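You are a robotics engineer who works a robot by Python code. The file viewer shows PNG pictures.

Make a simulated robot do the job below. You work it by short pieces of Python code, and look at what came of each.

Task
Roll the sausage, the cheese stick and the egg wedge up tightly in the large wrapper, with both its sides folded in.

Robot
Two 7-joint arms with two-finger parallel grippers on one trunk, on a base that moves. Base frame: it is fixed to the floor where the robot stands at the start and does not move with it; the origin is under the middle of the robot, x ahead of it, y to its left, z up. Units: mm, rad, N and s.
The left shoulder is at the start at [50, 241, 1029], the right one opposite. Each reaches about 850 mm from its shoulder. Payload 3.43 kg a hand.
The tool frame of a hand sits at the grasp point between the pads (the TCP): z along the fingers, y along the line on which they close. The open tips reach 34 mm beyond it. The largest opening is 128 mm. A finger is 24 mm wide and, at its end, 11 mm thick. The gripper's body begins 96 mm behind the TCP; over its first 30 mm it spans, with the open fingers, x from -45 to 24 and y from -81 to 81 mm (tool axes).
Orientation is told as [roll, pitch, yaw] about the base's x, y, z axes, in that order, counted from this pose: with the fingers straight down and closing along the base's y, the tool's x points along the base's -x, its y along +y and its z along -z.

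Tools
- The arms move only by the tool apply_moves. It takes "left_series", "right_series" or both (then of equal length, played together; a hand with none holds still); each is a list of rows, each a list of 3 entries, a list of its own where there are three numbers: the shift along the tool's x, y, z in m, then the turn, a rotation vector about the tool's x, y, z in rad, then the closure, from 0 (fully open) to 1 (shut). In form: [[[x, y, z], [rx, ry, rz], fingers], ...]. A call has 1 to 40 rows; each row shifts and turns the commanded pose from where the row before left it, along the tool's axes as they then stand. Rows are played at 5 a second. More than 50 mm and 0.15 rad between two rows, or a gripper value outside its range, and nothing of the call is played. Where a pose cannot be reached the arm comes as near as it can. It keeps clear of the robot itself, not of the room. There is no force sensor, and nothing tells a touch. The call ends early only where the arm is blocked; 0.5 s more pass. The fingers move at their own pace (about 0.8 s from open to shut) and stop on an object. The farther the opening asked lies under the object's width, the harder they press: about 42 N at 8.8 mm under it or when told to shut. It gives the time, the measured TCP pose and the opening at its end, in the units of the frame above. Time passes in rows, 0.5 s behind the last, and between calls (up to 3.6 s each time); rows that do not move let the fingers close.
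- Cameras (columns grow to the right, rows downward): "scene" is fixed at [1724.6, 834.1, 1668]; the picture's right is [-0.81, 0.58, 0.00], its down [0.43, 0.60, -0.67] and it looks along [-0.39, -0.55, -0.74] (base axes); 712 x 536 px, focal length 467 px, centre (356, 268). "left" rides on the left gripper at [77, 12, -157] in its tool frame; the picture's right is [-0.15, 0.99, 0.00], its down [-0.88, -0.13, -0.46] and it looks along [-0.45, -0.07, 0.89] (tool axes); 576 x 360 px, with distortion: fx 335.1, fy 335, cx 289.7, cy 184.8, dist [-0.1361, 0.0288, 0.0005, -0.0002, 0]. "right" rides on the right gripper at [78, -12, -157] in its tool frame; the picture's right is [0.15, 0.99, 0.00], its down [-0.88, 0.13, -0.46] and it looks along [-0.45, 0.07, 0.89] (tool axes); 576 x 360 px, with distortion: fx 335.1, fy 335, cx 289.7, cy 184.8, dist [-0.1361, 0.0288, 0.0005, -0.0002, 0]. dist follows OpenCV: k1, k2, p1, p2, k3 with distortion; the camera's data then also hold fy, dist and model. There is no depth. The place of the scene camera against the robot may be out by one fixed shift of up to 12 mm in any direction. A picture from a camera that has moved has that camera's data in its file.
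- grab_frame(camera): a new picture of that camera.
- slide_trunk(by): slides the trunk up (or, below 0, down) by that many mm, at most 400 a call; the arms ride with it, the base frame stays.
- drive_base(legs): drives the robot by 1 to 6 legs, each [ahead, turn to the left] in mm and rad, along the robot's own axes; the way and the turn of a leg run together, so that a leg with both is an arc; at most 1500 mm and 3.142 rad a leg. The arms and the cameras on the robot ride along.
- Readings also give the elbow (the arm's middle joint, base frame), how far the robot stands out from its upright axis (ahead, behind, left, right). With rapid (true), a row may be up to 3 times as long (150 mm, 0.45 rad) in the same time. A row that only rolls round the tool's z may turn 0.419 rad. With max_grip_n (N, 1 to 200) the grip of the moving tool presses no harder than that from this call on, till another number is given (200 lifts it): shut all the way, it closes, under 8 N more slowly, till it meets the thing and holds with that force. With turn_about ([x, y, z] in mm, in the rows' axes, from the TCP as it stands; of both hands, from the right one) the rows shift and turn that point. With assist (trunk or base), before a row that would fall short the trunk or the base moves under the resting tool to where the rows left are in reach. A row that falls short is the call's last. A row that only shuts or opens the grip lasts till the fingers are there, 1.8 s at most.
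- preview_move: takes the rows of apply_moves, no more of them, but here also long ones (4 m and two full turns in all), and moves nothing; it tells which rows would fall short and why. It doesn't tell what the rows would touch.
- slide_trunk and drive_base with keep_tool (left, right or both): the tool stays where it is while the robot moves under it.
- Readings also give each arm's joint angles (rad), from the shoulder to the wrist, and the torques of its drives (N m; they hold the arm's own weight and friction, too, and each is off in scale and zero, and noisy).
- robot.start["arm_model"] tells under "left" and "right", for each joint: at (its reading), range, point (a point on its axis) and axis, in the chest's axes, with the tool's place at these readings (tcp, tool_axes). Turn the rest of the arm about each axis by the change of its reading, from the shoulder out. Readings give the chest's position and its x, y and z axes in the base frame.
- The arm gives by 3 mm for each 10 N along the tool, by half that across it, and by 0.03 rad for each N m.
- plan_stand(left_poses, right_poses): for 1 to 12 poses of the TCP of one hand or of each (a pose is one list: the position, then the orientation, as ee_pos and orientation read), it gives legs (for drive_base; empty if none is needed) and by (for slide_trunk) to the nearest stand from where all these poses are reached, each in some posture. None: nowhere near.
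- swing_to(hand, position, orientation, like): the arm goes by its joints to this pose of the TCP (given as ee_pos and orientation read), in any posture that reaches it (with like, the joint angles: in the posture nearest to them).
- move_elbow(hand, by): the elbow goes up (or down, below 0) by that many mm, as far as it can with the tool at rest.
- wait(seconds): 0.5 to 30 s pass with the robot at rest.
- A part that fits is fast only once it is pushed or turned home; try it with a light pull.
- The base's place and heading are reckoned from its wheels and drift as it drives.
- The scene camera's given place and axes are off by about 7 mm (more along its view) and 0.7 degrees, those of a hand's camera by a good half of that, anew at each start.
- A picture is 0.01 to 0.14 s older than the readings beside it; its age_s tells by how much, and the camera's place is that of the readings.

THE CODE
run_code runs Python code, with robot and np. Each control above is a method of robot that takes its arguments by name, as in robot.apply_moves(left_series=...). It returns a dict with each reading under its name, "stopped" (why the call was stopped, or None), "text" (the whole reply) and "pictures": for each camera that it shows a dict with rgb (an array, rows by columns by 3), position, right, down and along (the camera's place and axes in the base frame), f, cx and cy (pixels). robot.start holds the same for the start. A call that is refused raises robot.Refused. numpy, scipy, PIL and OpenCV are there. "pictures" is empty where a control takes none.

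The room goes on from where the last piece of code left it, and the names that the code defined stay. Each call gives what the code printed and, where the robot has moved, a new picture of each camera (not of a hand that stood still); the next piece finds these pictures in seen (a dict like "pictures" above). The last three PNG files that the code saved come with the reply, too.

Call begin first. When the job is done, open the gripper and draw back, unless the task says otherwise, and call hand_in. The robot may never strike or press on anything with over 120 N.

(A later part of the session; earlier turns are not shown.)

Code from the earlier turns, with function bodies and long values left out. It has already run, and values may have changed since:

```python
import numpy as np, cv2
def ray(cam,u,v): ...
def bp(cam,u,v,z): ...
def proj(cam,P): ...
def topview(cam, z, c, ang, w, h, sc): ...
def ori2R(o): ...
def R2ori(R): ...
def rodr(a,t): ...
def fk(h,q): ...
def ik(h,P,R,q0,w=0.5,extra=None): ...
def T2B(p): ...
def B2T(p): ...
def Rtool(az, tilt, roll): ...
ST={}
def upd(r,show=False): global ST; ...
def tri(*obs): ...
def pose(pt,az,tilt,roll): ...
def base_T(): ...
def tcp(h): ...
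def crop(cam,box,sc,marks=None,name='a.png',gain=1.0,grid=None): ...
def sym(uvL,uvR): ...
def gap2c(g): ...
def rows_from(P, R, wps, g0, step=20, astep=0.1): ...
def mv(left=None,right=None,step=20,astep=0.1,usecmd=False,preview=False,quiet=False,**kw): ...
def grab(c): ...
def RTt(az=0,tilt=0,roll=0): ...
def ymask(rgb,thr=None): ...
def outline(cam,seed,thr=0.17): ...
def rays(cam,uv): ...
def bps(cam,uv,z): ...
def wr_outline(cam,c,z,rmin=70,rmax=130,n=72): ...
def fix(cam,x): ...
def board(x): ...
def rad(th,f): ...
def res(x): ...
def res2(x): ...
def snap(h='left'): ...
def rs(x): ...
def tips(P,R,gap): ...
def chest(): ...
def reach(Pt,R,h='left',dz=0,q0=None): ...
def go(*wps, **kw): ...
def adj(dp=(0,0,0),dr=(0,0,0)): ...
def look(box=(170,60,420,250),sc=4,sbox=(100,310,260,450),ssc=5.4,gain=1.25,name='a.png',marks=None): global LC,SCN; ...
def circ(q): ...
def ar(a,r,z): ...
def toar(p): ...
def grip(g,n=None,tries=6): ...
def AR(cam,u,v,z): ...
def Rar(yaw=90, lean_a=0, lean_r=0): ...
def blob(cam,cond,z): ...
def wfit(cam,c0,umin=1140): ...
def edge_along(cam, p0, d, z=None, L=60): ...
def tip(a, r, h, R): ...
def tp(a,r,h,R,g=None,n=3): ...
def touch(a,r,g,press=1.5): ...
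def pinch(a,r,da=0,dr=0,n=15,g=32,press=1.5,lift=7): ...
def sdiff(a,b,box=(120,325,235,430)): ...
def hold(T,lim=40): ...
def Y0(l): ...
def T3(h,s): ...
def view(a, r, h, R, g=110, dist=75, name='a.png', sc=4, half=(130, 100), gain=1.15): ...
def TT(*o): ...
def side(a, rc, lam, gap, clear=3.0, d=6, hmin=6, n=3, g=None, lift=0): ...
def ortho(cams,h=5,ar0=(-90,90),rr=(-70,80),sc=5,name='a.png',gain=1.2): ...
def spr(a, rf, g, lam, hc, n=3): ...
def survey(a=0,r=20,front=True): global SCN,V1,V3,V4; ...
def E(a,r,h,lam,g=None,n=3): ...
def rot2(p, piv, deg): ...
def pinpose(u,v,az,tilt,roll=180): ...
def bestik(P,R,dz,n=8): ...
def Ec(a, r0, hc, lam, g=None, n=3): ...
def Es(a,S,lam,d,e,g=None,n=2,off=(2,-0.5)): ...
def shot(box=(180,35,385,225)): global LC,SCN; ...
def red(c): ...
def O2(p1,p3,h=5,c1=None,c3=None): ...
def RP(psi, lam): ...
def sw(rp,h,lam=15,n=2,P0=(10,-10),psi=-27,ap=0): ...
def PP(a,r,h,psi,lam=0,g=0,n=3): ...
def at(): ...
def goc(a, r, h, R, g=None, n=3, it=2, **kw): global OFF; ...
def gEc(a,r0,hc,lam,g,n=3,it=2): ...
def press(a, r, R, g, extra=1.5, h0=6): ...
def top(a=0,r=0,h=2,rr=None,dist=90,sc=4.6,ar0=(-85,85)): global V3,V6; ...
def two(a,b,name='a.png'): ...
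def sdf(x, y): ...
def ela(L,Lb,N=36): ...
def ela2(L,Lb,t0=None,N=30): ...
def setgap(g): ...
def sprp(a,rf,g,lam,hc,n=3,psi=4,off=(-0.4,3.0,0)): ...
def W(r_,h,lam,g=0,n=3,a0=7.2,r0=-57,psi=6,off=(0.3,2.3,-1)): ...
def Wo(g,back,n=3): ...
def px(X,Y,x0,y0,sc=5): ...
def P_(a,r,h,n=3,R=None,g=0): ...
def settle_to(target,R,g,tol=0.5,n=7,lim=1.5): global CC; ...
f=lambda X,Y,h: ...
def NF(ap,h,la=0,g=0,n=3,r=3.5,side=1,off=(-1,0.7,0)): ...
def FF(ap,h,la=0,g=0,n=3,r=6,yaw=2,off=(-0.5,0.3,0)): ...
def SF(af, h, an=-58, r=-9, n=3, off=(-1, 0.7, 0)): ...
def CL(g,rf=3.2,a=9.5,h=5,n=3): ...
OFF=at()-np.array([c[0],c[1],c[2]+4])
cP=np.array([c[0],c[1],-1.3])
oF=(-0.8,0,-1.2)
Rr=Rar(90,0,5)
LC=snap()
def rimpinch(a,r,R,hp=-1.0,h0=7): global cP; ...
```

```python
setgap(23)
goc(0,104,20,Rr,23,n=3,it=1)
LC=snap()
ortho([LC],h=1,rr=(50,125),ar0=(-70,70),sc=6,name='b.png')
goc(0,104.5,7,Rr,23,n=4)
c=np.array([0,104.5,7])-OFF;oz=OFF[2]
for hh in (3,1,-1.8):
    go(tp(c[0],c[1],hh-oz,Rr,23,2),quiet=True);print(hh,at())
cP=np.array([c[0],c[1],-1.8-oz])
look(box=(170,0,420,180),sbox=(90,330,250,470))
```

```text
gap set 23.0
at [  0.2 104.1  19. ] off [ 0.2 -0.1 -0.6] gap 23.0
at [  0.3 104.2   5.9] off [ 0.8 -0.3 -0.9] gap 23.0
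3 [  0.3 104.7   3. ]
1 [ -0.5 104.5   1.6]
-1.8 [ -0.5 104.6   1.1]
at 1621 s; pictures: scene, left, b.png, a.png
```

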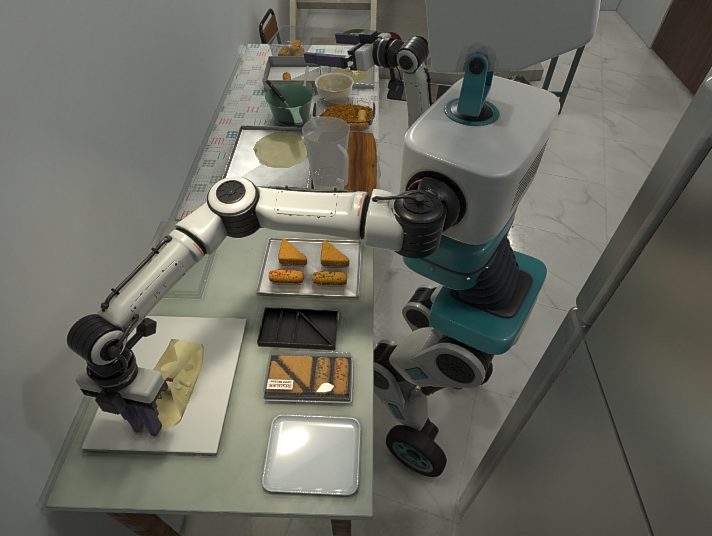

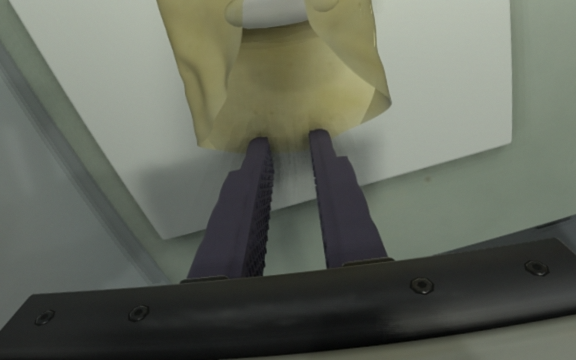

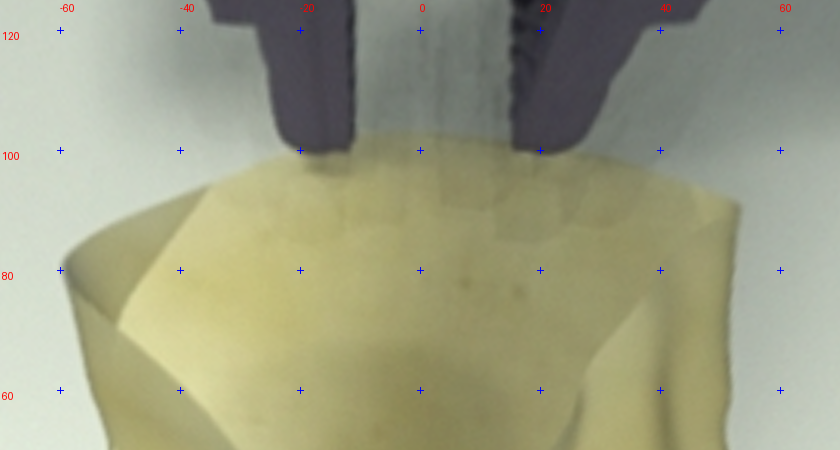

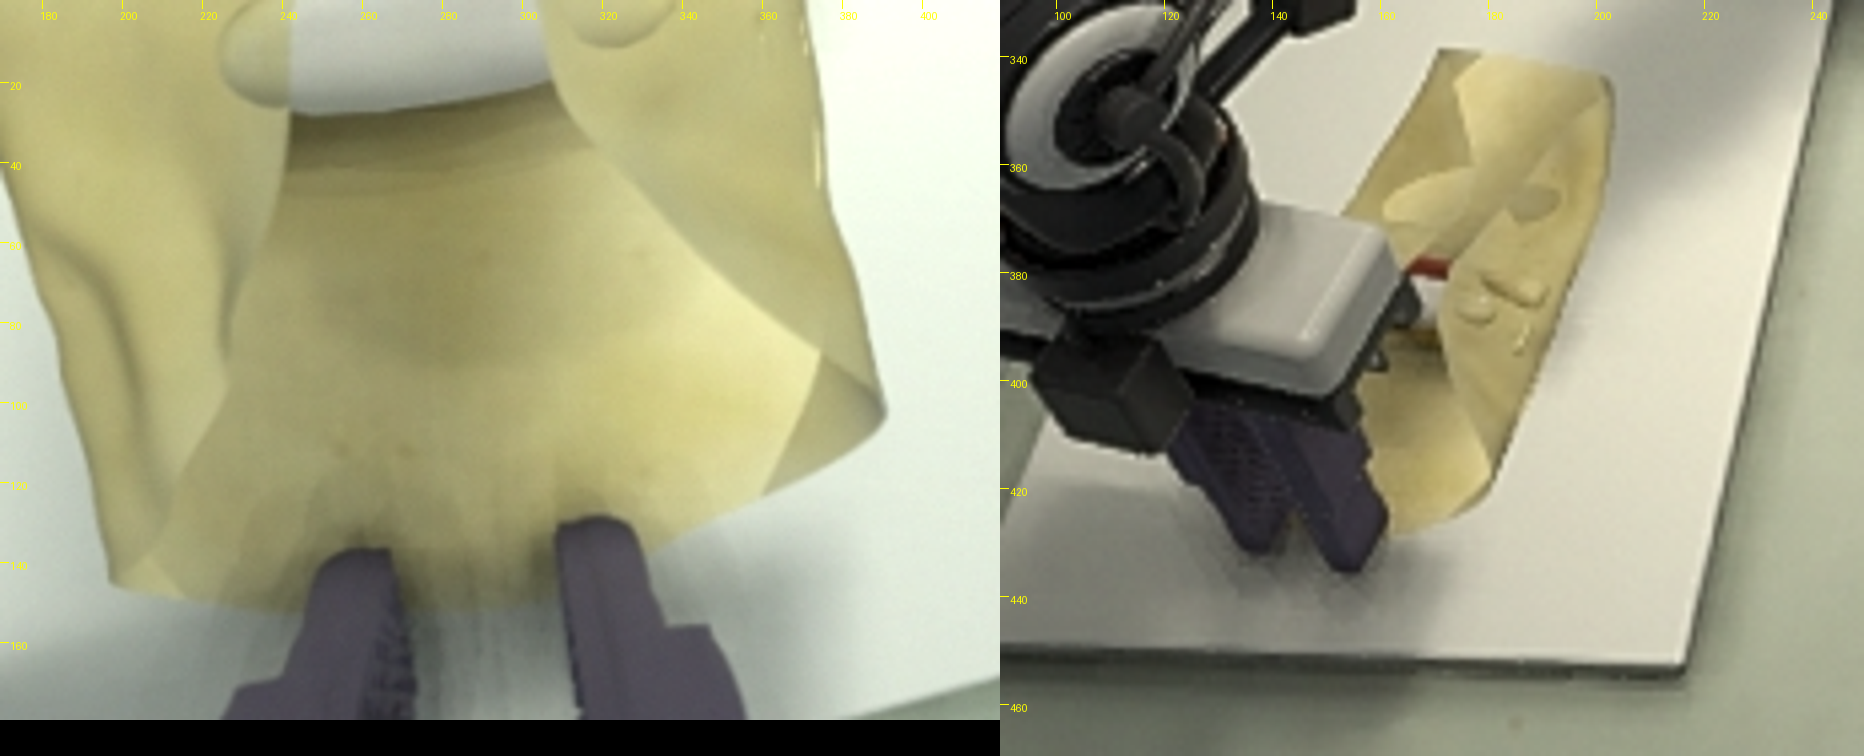

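```python
go(tp(*cP,Rr,12,3),tp(*cP,Rr,0,3),tp(*cP,Rr,0,3),quiet=True,max_grip_n=15);print(at(),ST['left_finger_gap'])
go(tp(cP[0],cP[1]-2,cP[2]+13,Rr,0,3),quiet=True);print(at(),ST['left_finger_gap'])
look(box=(170,0,420,180),sbox=(90,330,250,470))
```

```text
[  0.6 104.1   1.7] 2.2
[ -0.3 102.1  13.8] 2.2
at 1626 s; pictures: scene, left, a.png
```

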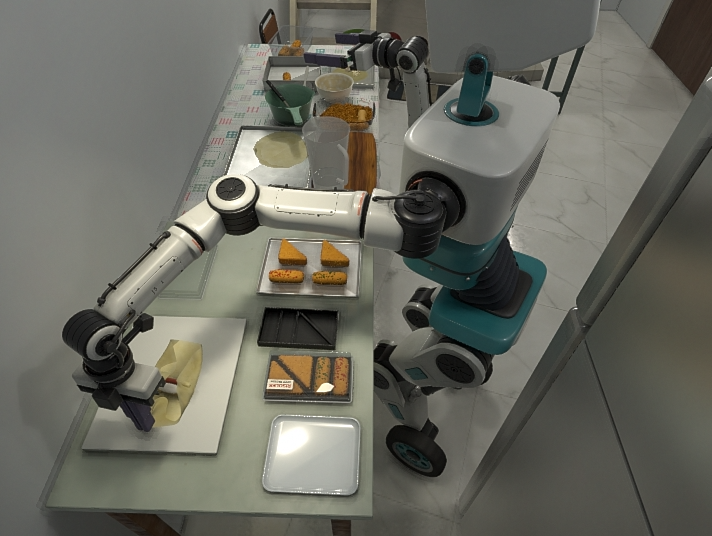

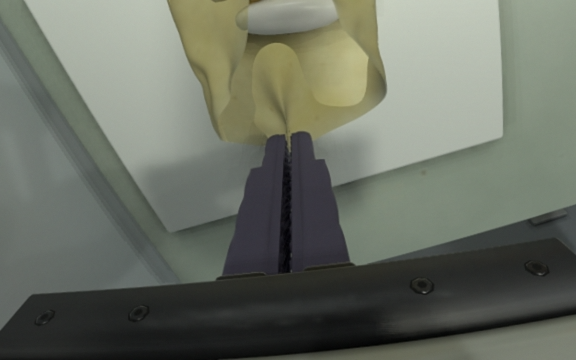

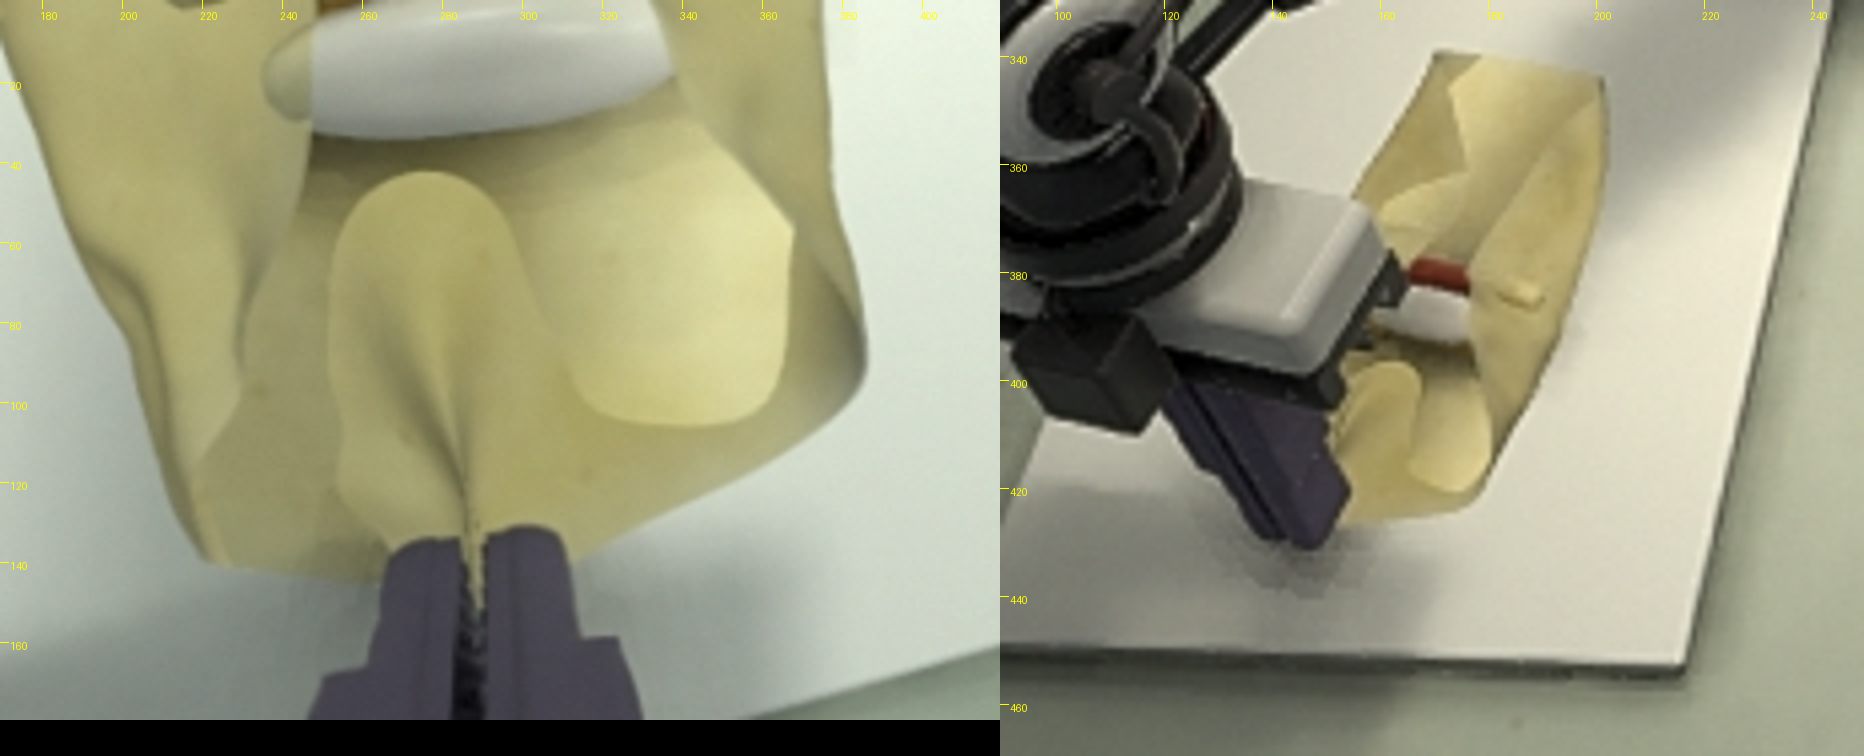

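```python
look(box=(170,0,420,180),sbox=(140,360,210,430),ssc=11)
print('egg tips',AR(LC,236,20,793.2+12),AR(LC,338,10,793.2+12),'at h19',AR(LC,236,20,793.2+19))
```

```text
egg tips [ 17.13  25.62 805.2 ] [-33.33  28.39 805.2 ] at h19 [ 16.09  25.14 812.2 ]
at 1626 s; pictures: a.png
```

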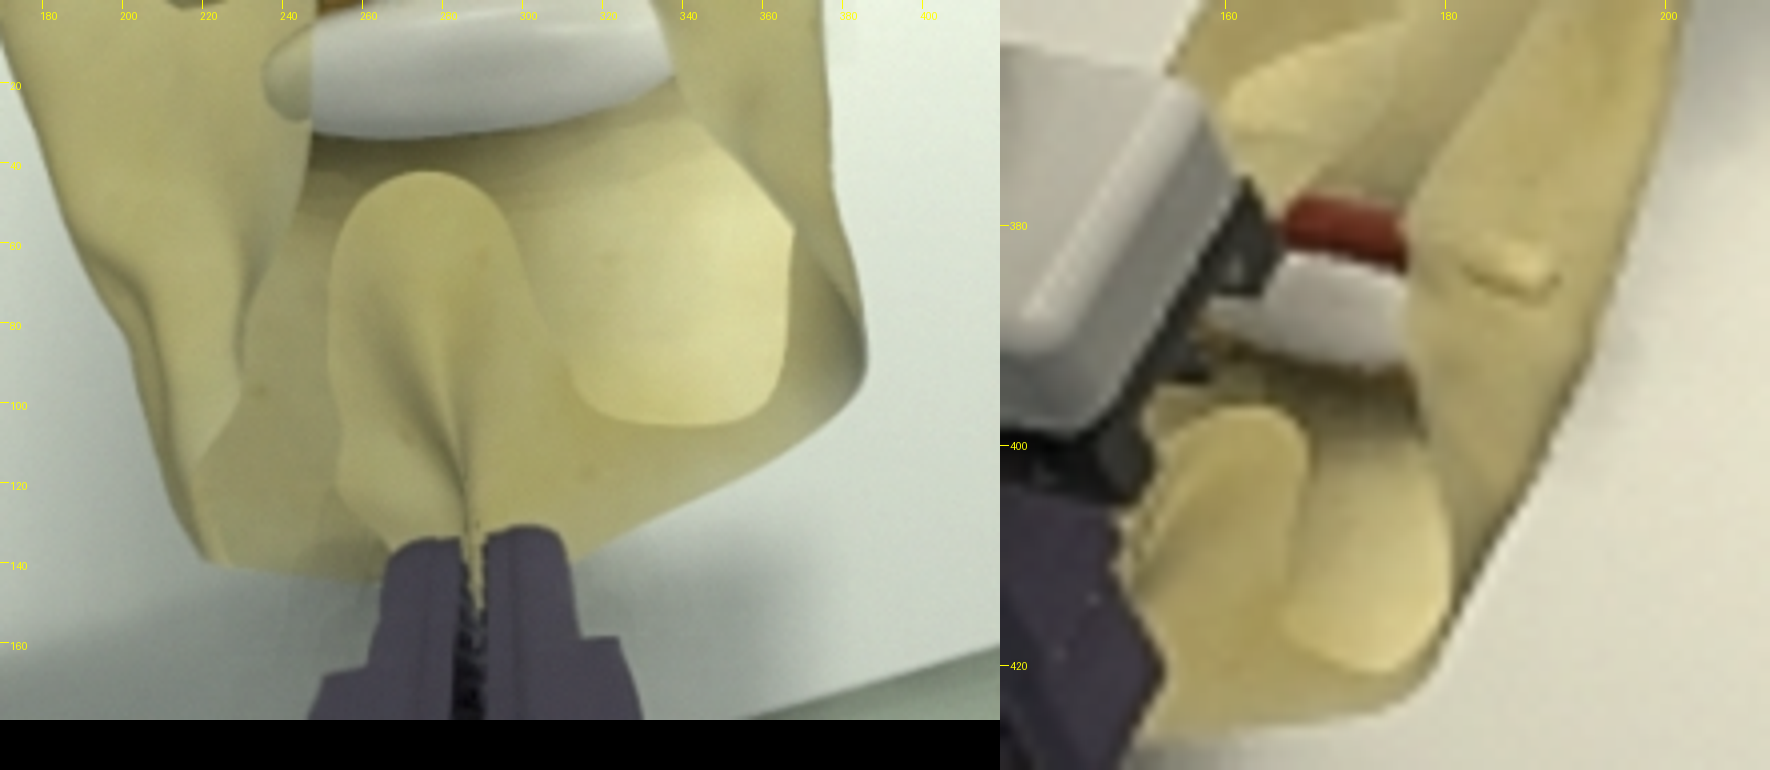

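```python
def IE(rp,h,lam=0,g=0,n=3,a=-7,side=-1,off=(0.3,0,-0.3)):
    # rp: r of the pinched corner (8 mm from the finger's middle toward 'side')
    s,c=np.sin(np.radians(lam)),np.cos(np.radians(lam))
    return tp(a-off[0],rp-side*8*c-off[1],h-side*8*s-off[2],Rar(90,0,lam),g,n)
go(IE(93,13,5,a=-7),IE(88,22,10),quiet=True);print(at(),ST['left_finger_gap'])
look(box=(170,0,420,180),sbox=(90,330,250,470))
```

```text
[-6.4 96.  25.3] 2.2
at 1627 s; pictures: scene, left, a.png
```

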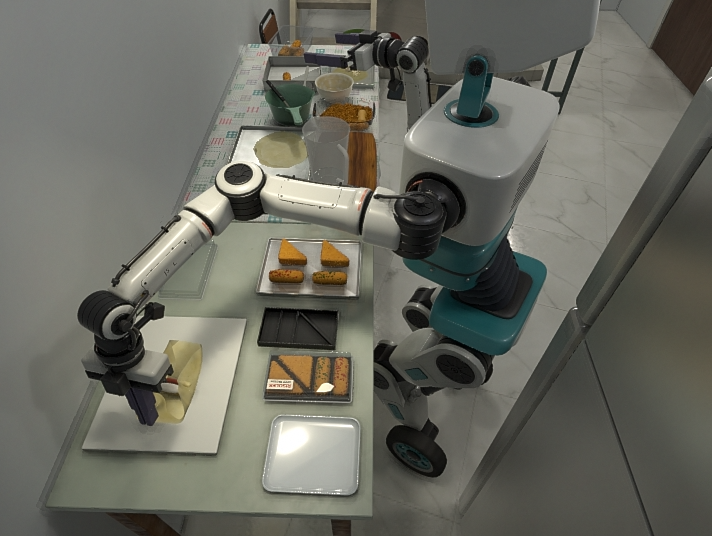

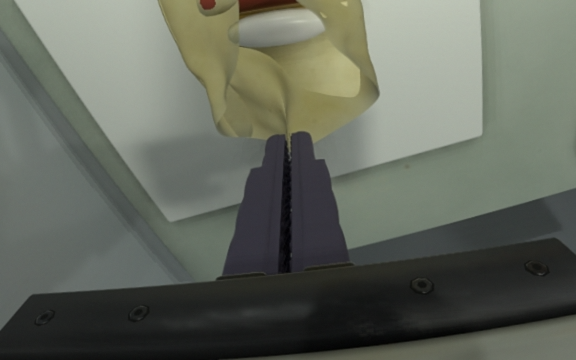

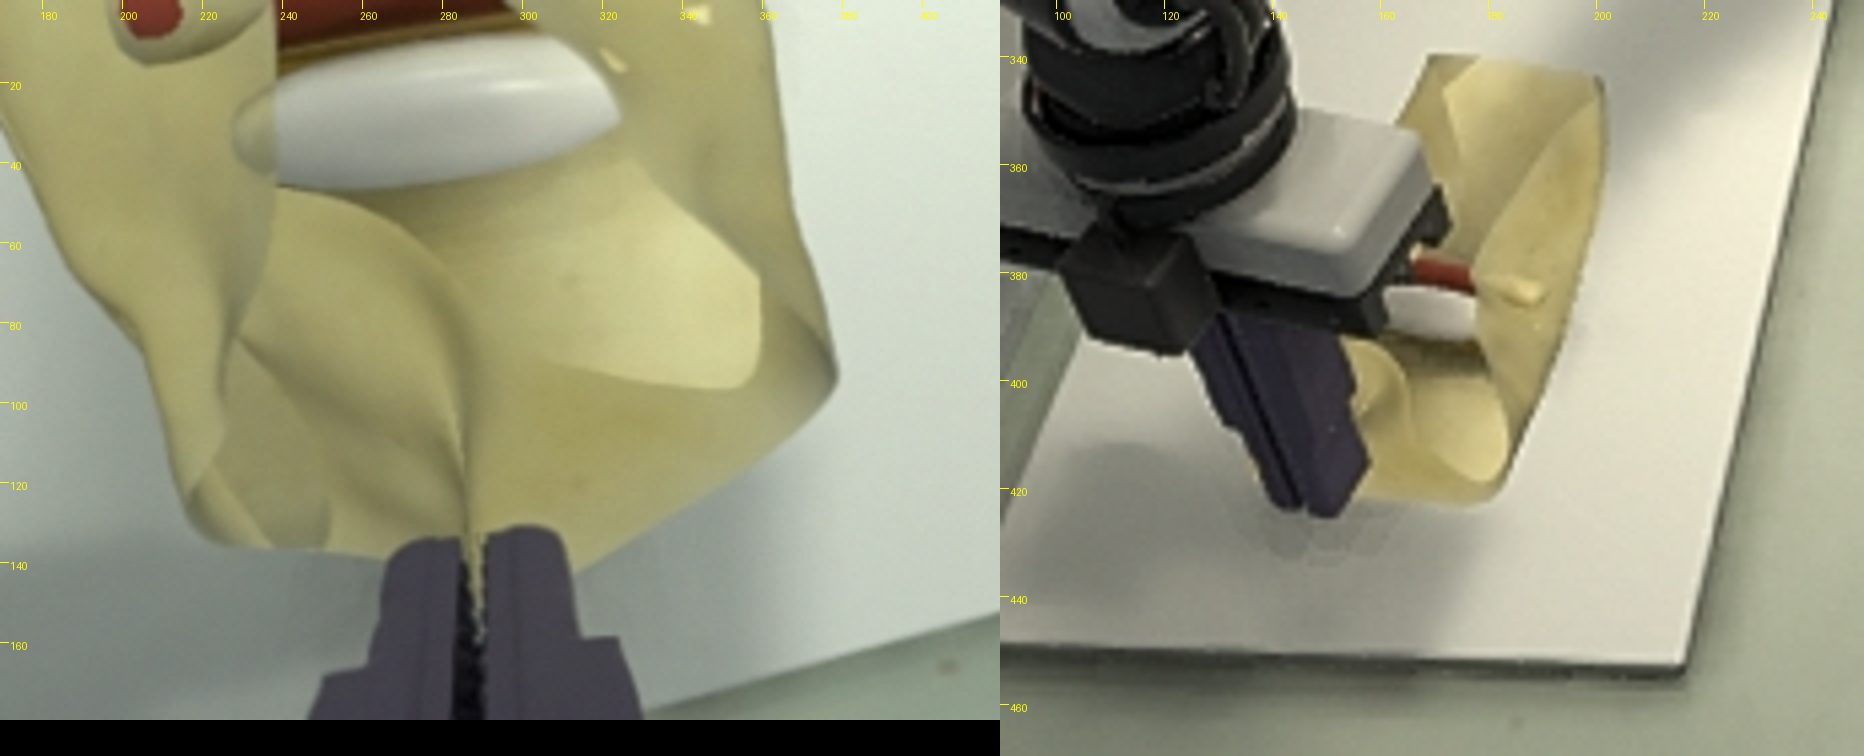

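```python
go(IE(78,32,17,a=-6),IE(65,41,25,a=-6),quiet=True);print(at(),ST['left_finger_gap'])
look(box=(160,0,430,180),sc=3.7,sbox=(90,330,250,470))
```

```text
[-5.4 71.3 43.7] 2.2
at 1629 s; pictures: scene, left, a.png
```

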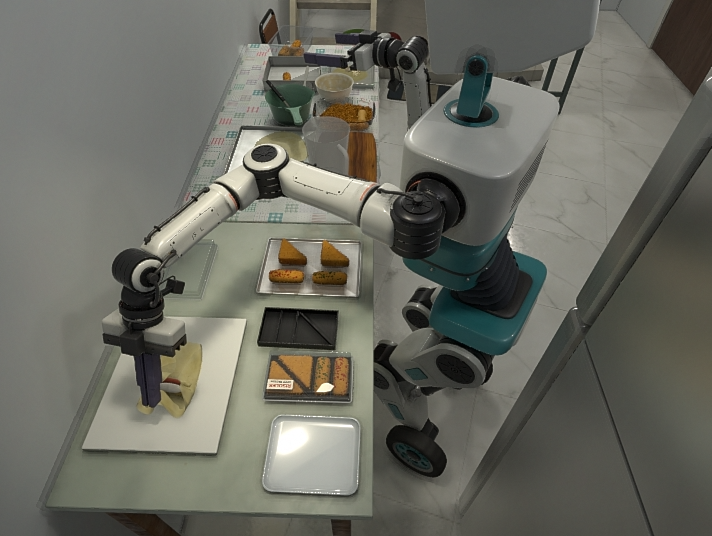

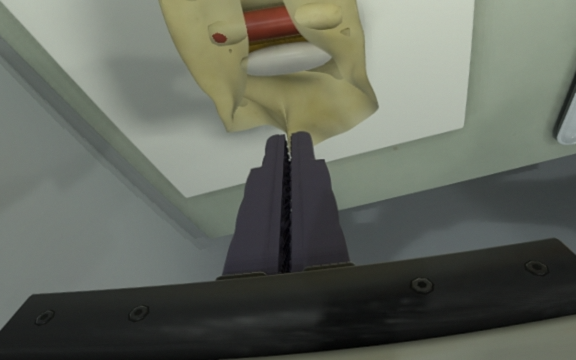

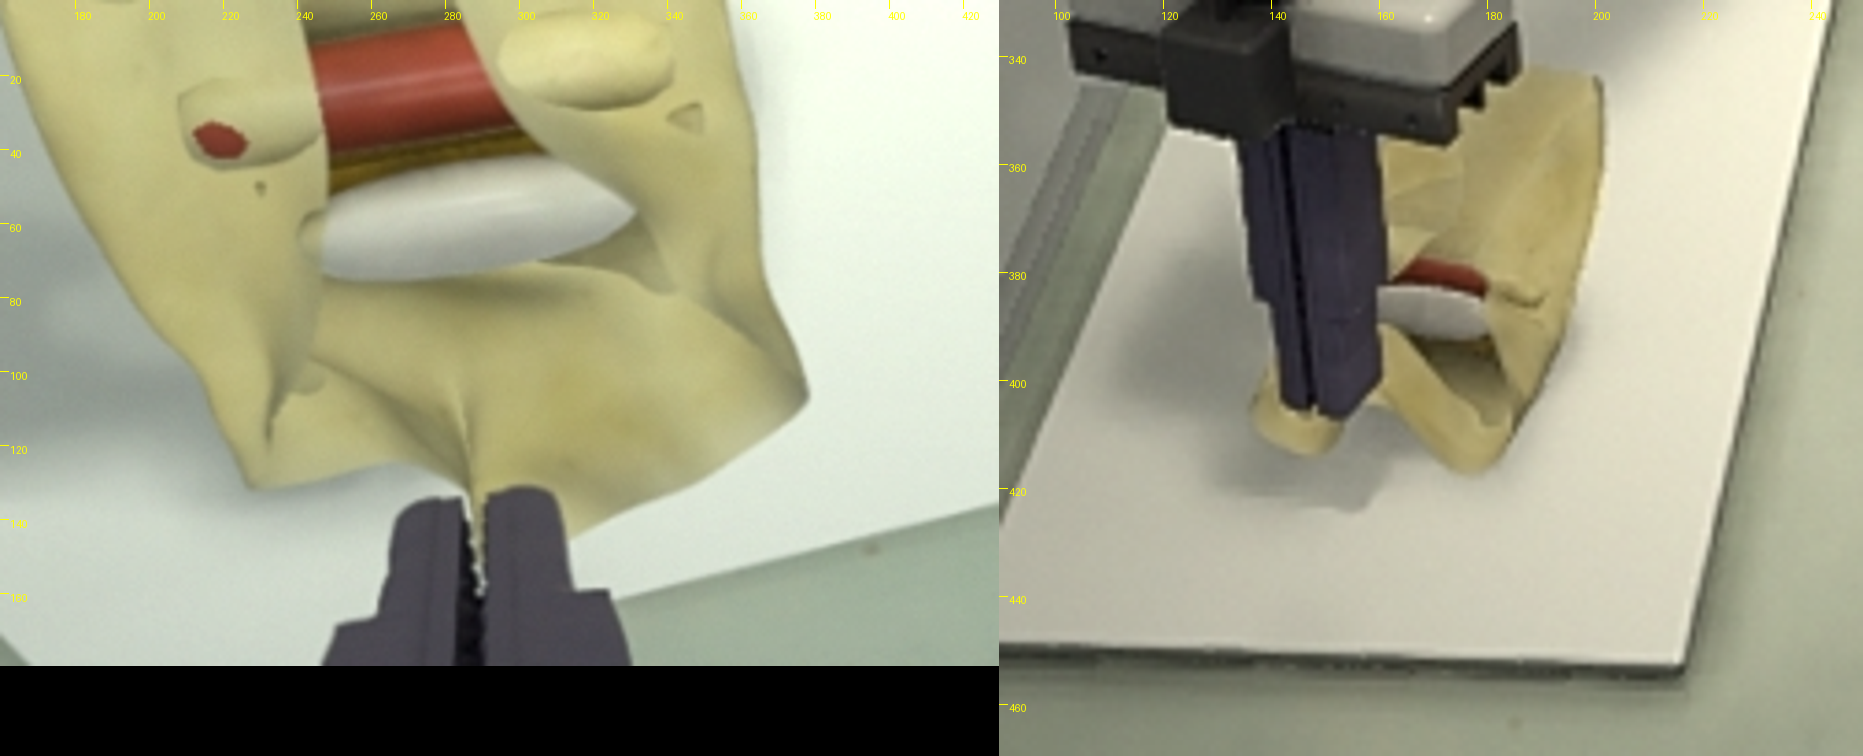

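```python
print(at())
look()
```

```text
[-5.4 71.3 43.7]
at 1629 s; pictures: a.png
```

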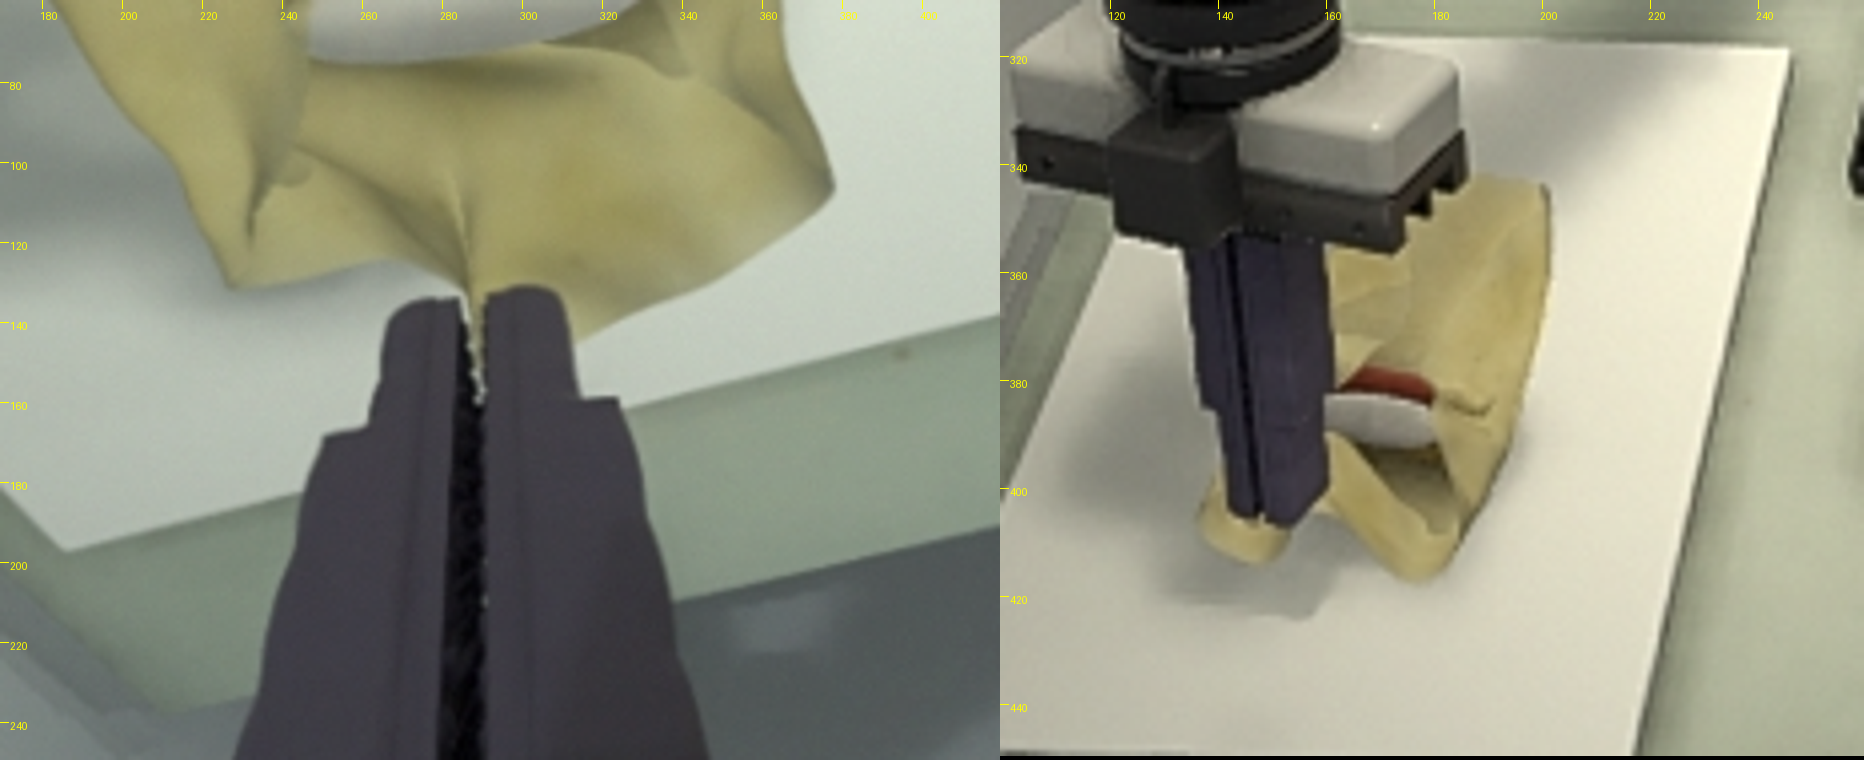

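```python
go(IE(57,45,29,a=-6),IE(49,49,33,a=-6),quiet=True);print(at(),ST['left_finger_gap'])
look(box=(150,0,420,200),sc=3.7)
```

```text
[-4.9 55.3 53.5] 2.2
at 1631 s; pictures: scene, left, a.png
```

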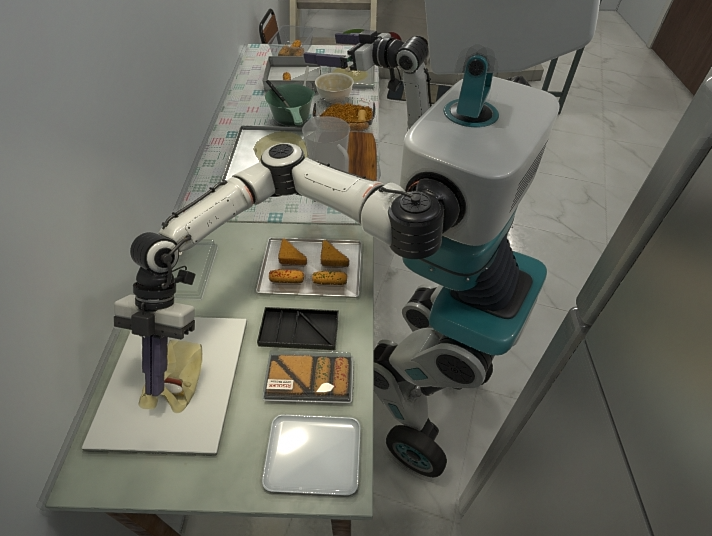

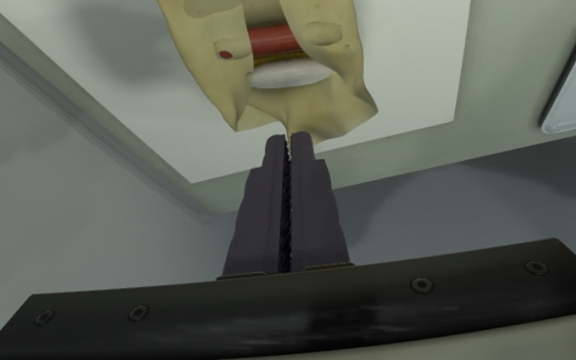

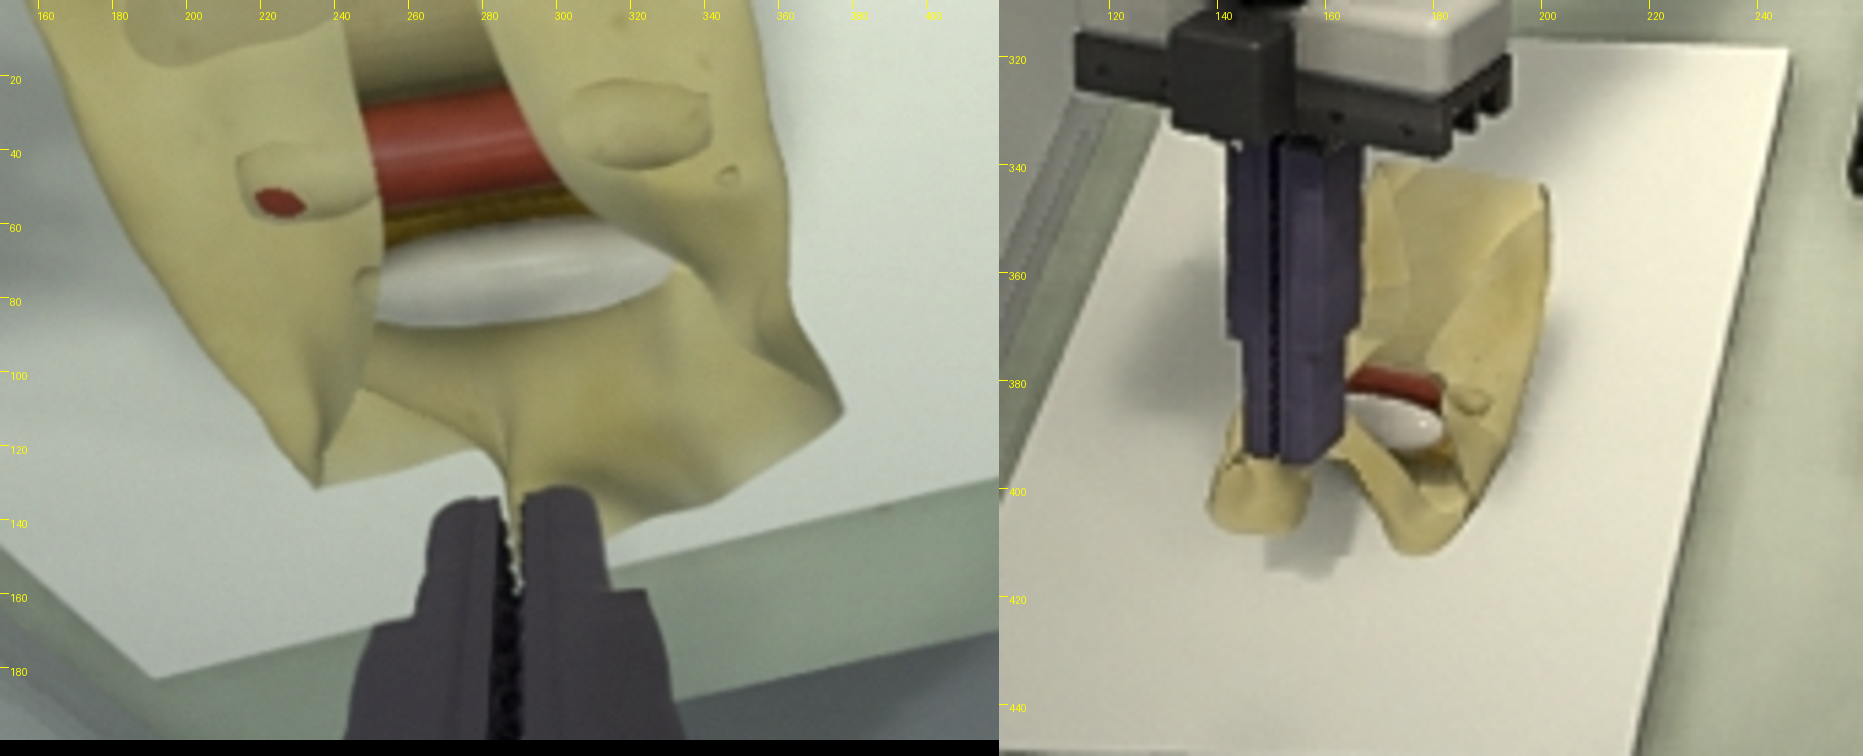

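```python
go(IE(41,51,38,a=-6),IE(33,52,42,a=-6),quiet=True);print(at(),ST['left_finger_gap'])
look(box=(150,0,420,200),sc=3.7)
```

```text
[-5.8 37.7 58.8] 2.2
at 1633 s; pictures: scene, left, a.png
```

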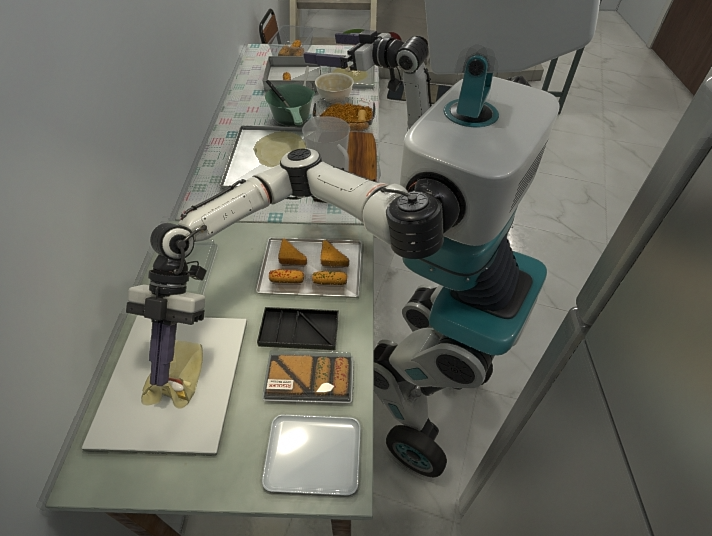

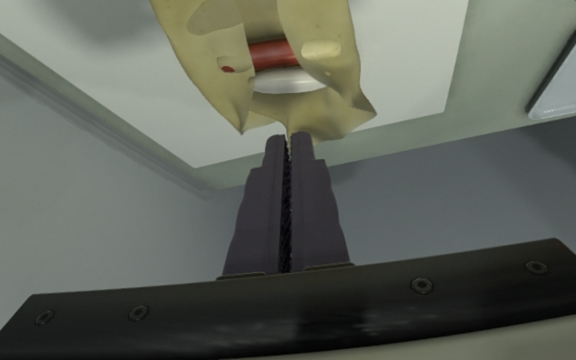

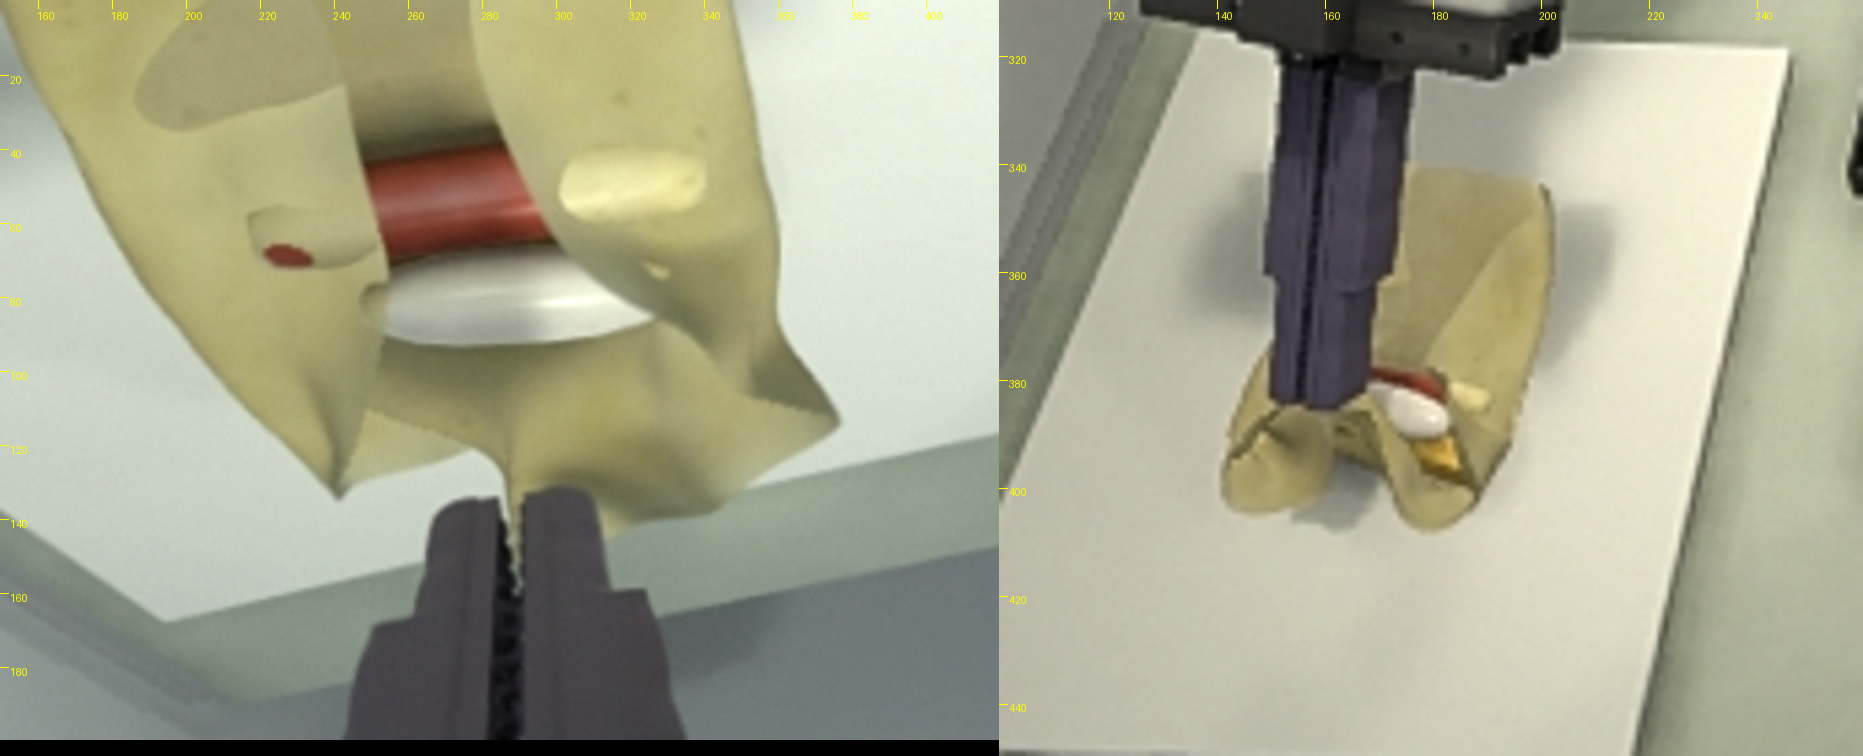

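```python
go(IE(25,51,46,a=-6),IE(17,50,50,a=-6),quiet=True);print(at(),ST['left_finger_gap'])
look(box=(150,0,420,200),sc=3.7)
```

```text
[-5.9 22.4 55.9] 2.2
at 1636 s; pictures: scene, left, a.png
```

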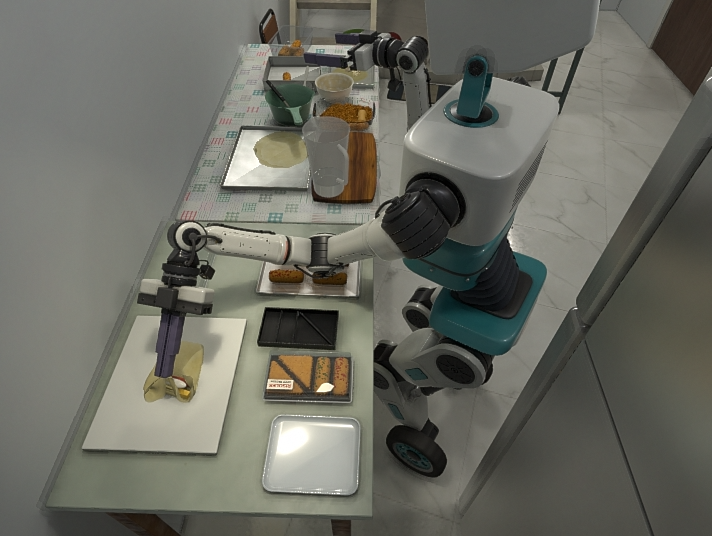

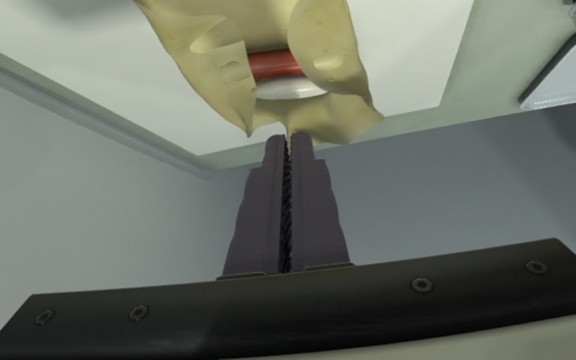

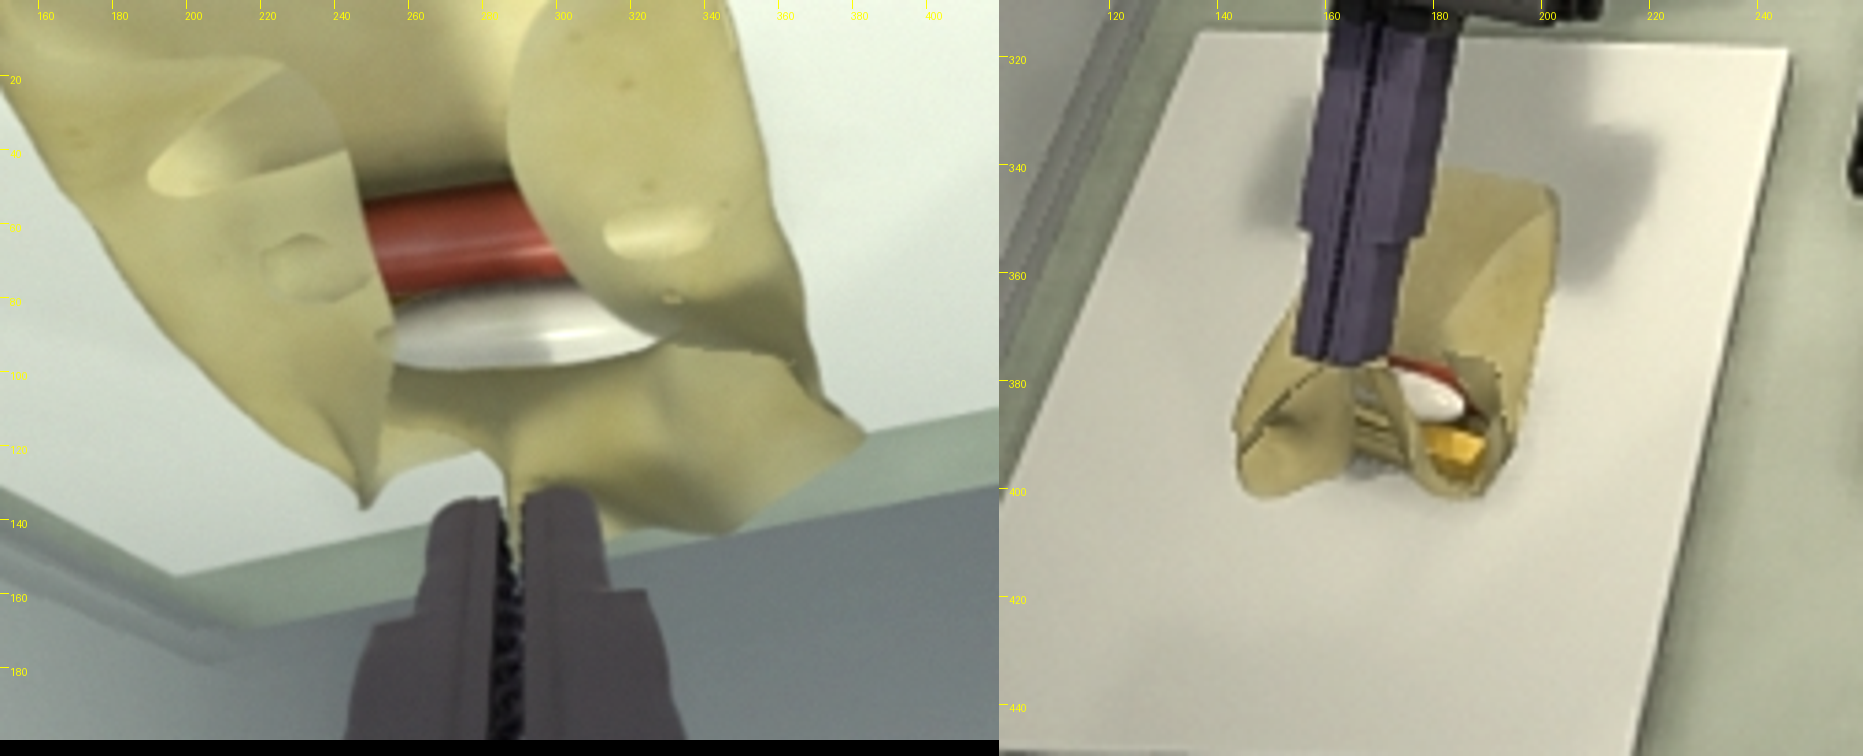

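```python
print({k:v for k,v in ST.items() if 'elbow' in k})
go(IE(11,46,52,a=-7),IE(5,42,53,a=-8),quiet=True);print(at(),ST['left_finger_gap'],{k:v for k,v in ST.items() if 'elbow' in k})
look(box=(150,0,420,200),sc=3.7)
```

```text
{'left_elbow': [1354.5, 207.5, 886.3], 'right_elbow': [892.2, 55.7, 874.2]}
[-8.1  9.  49.2] 2.2 {'left_elbow': [1338.9, 217.9, 879.5], 'right_elbow': [892.2, 55.7, 874.2]}
at 1638 s; pictures: scene, left, a.png
```

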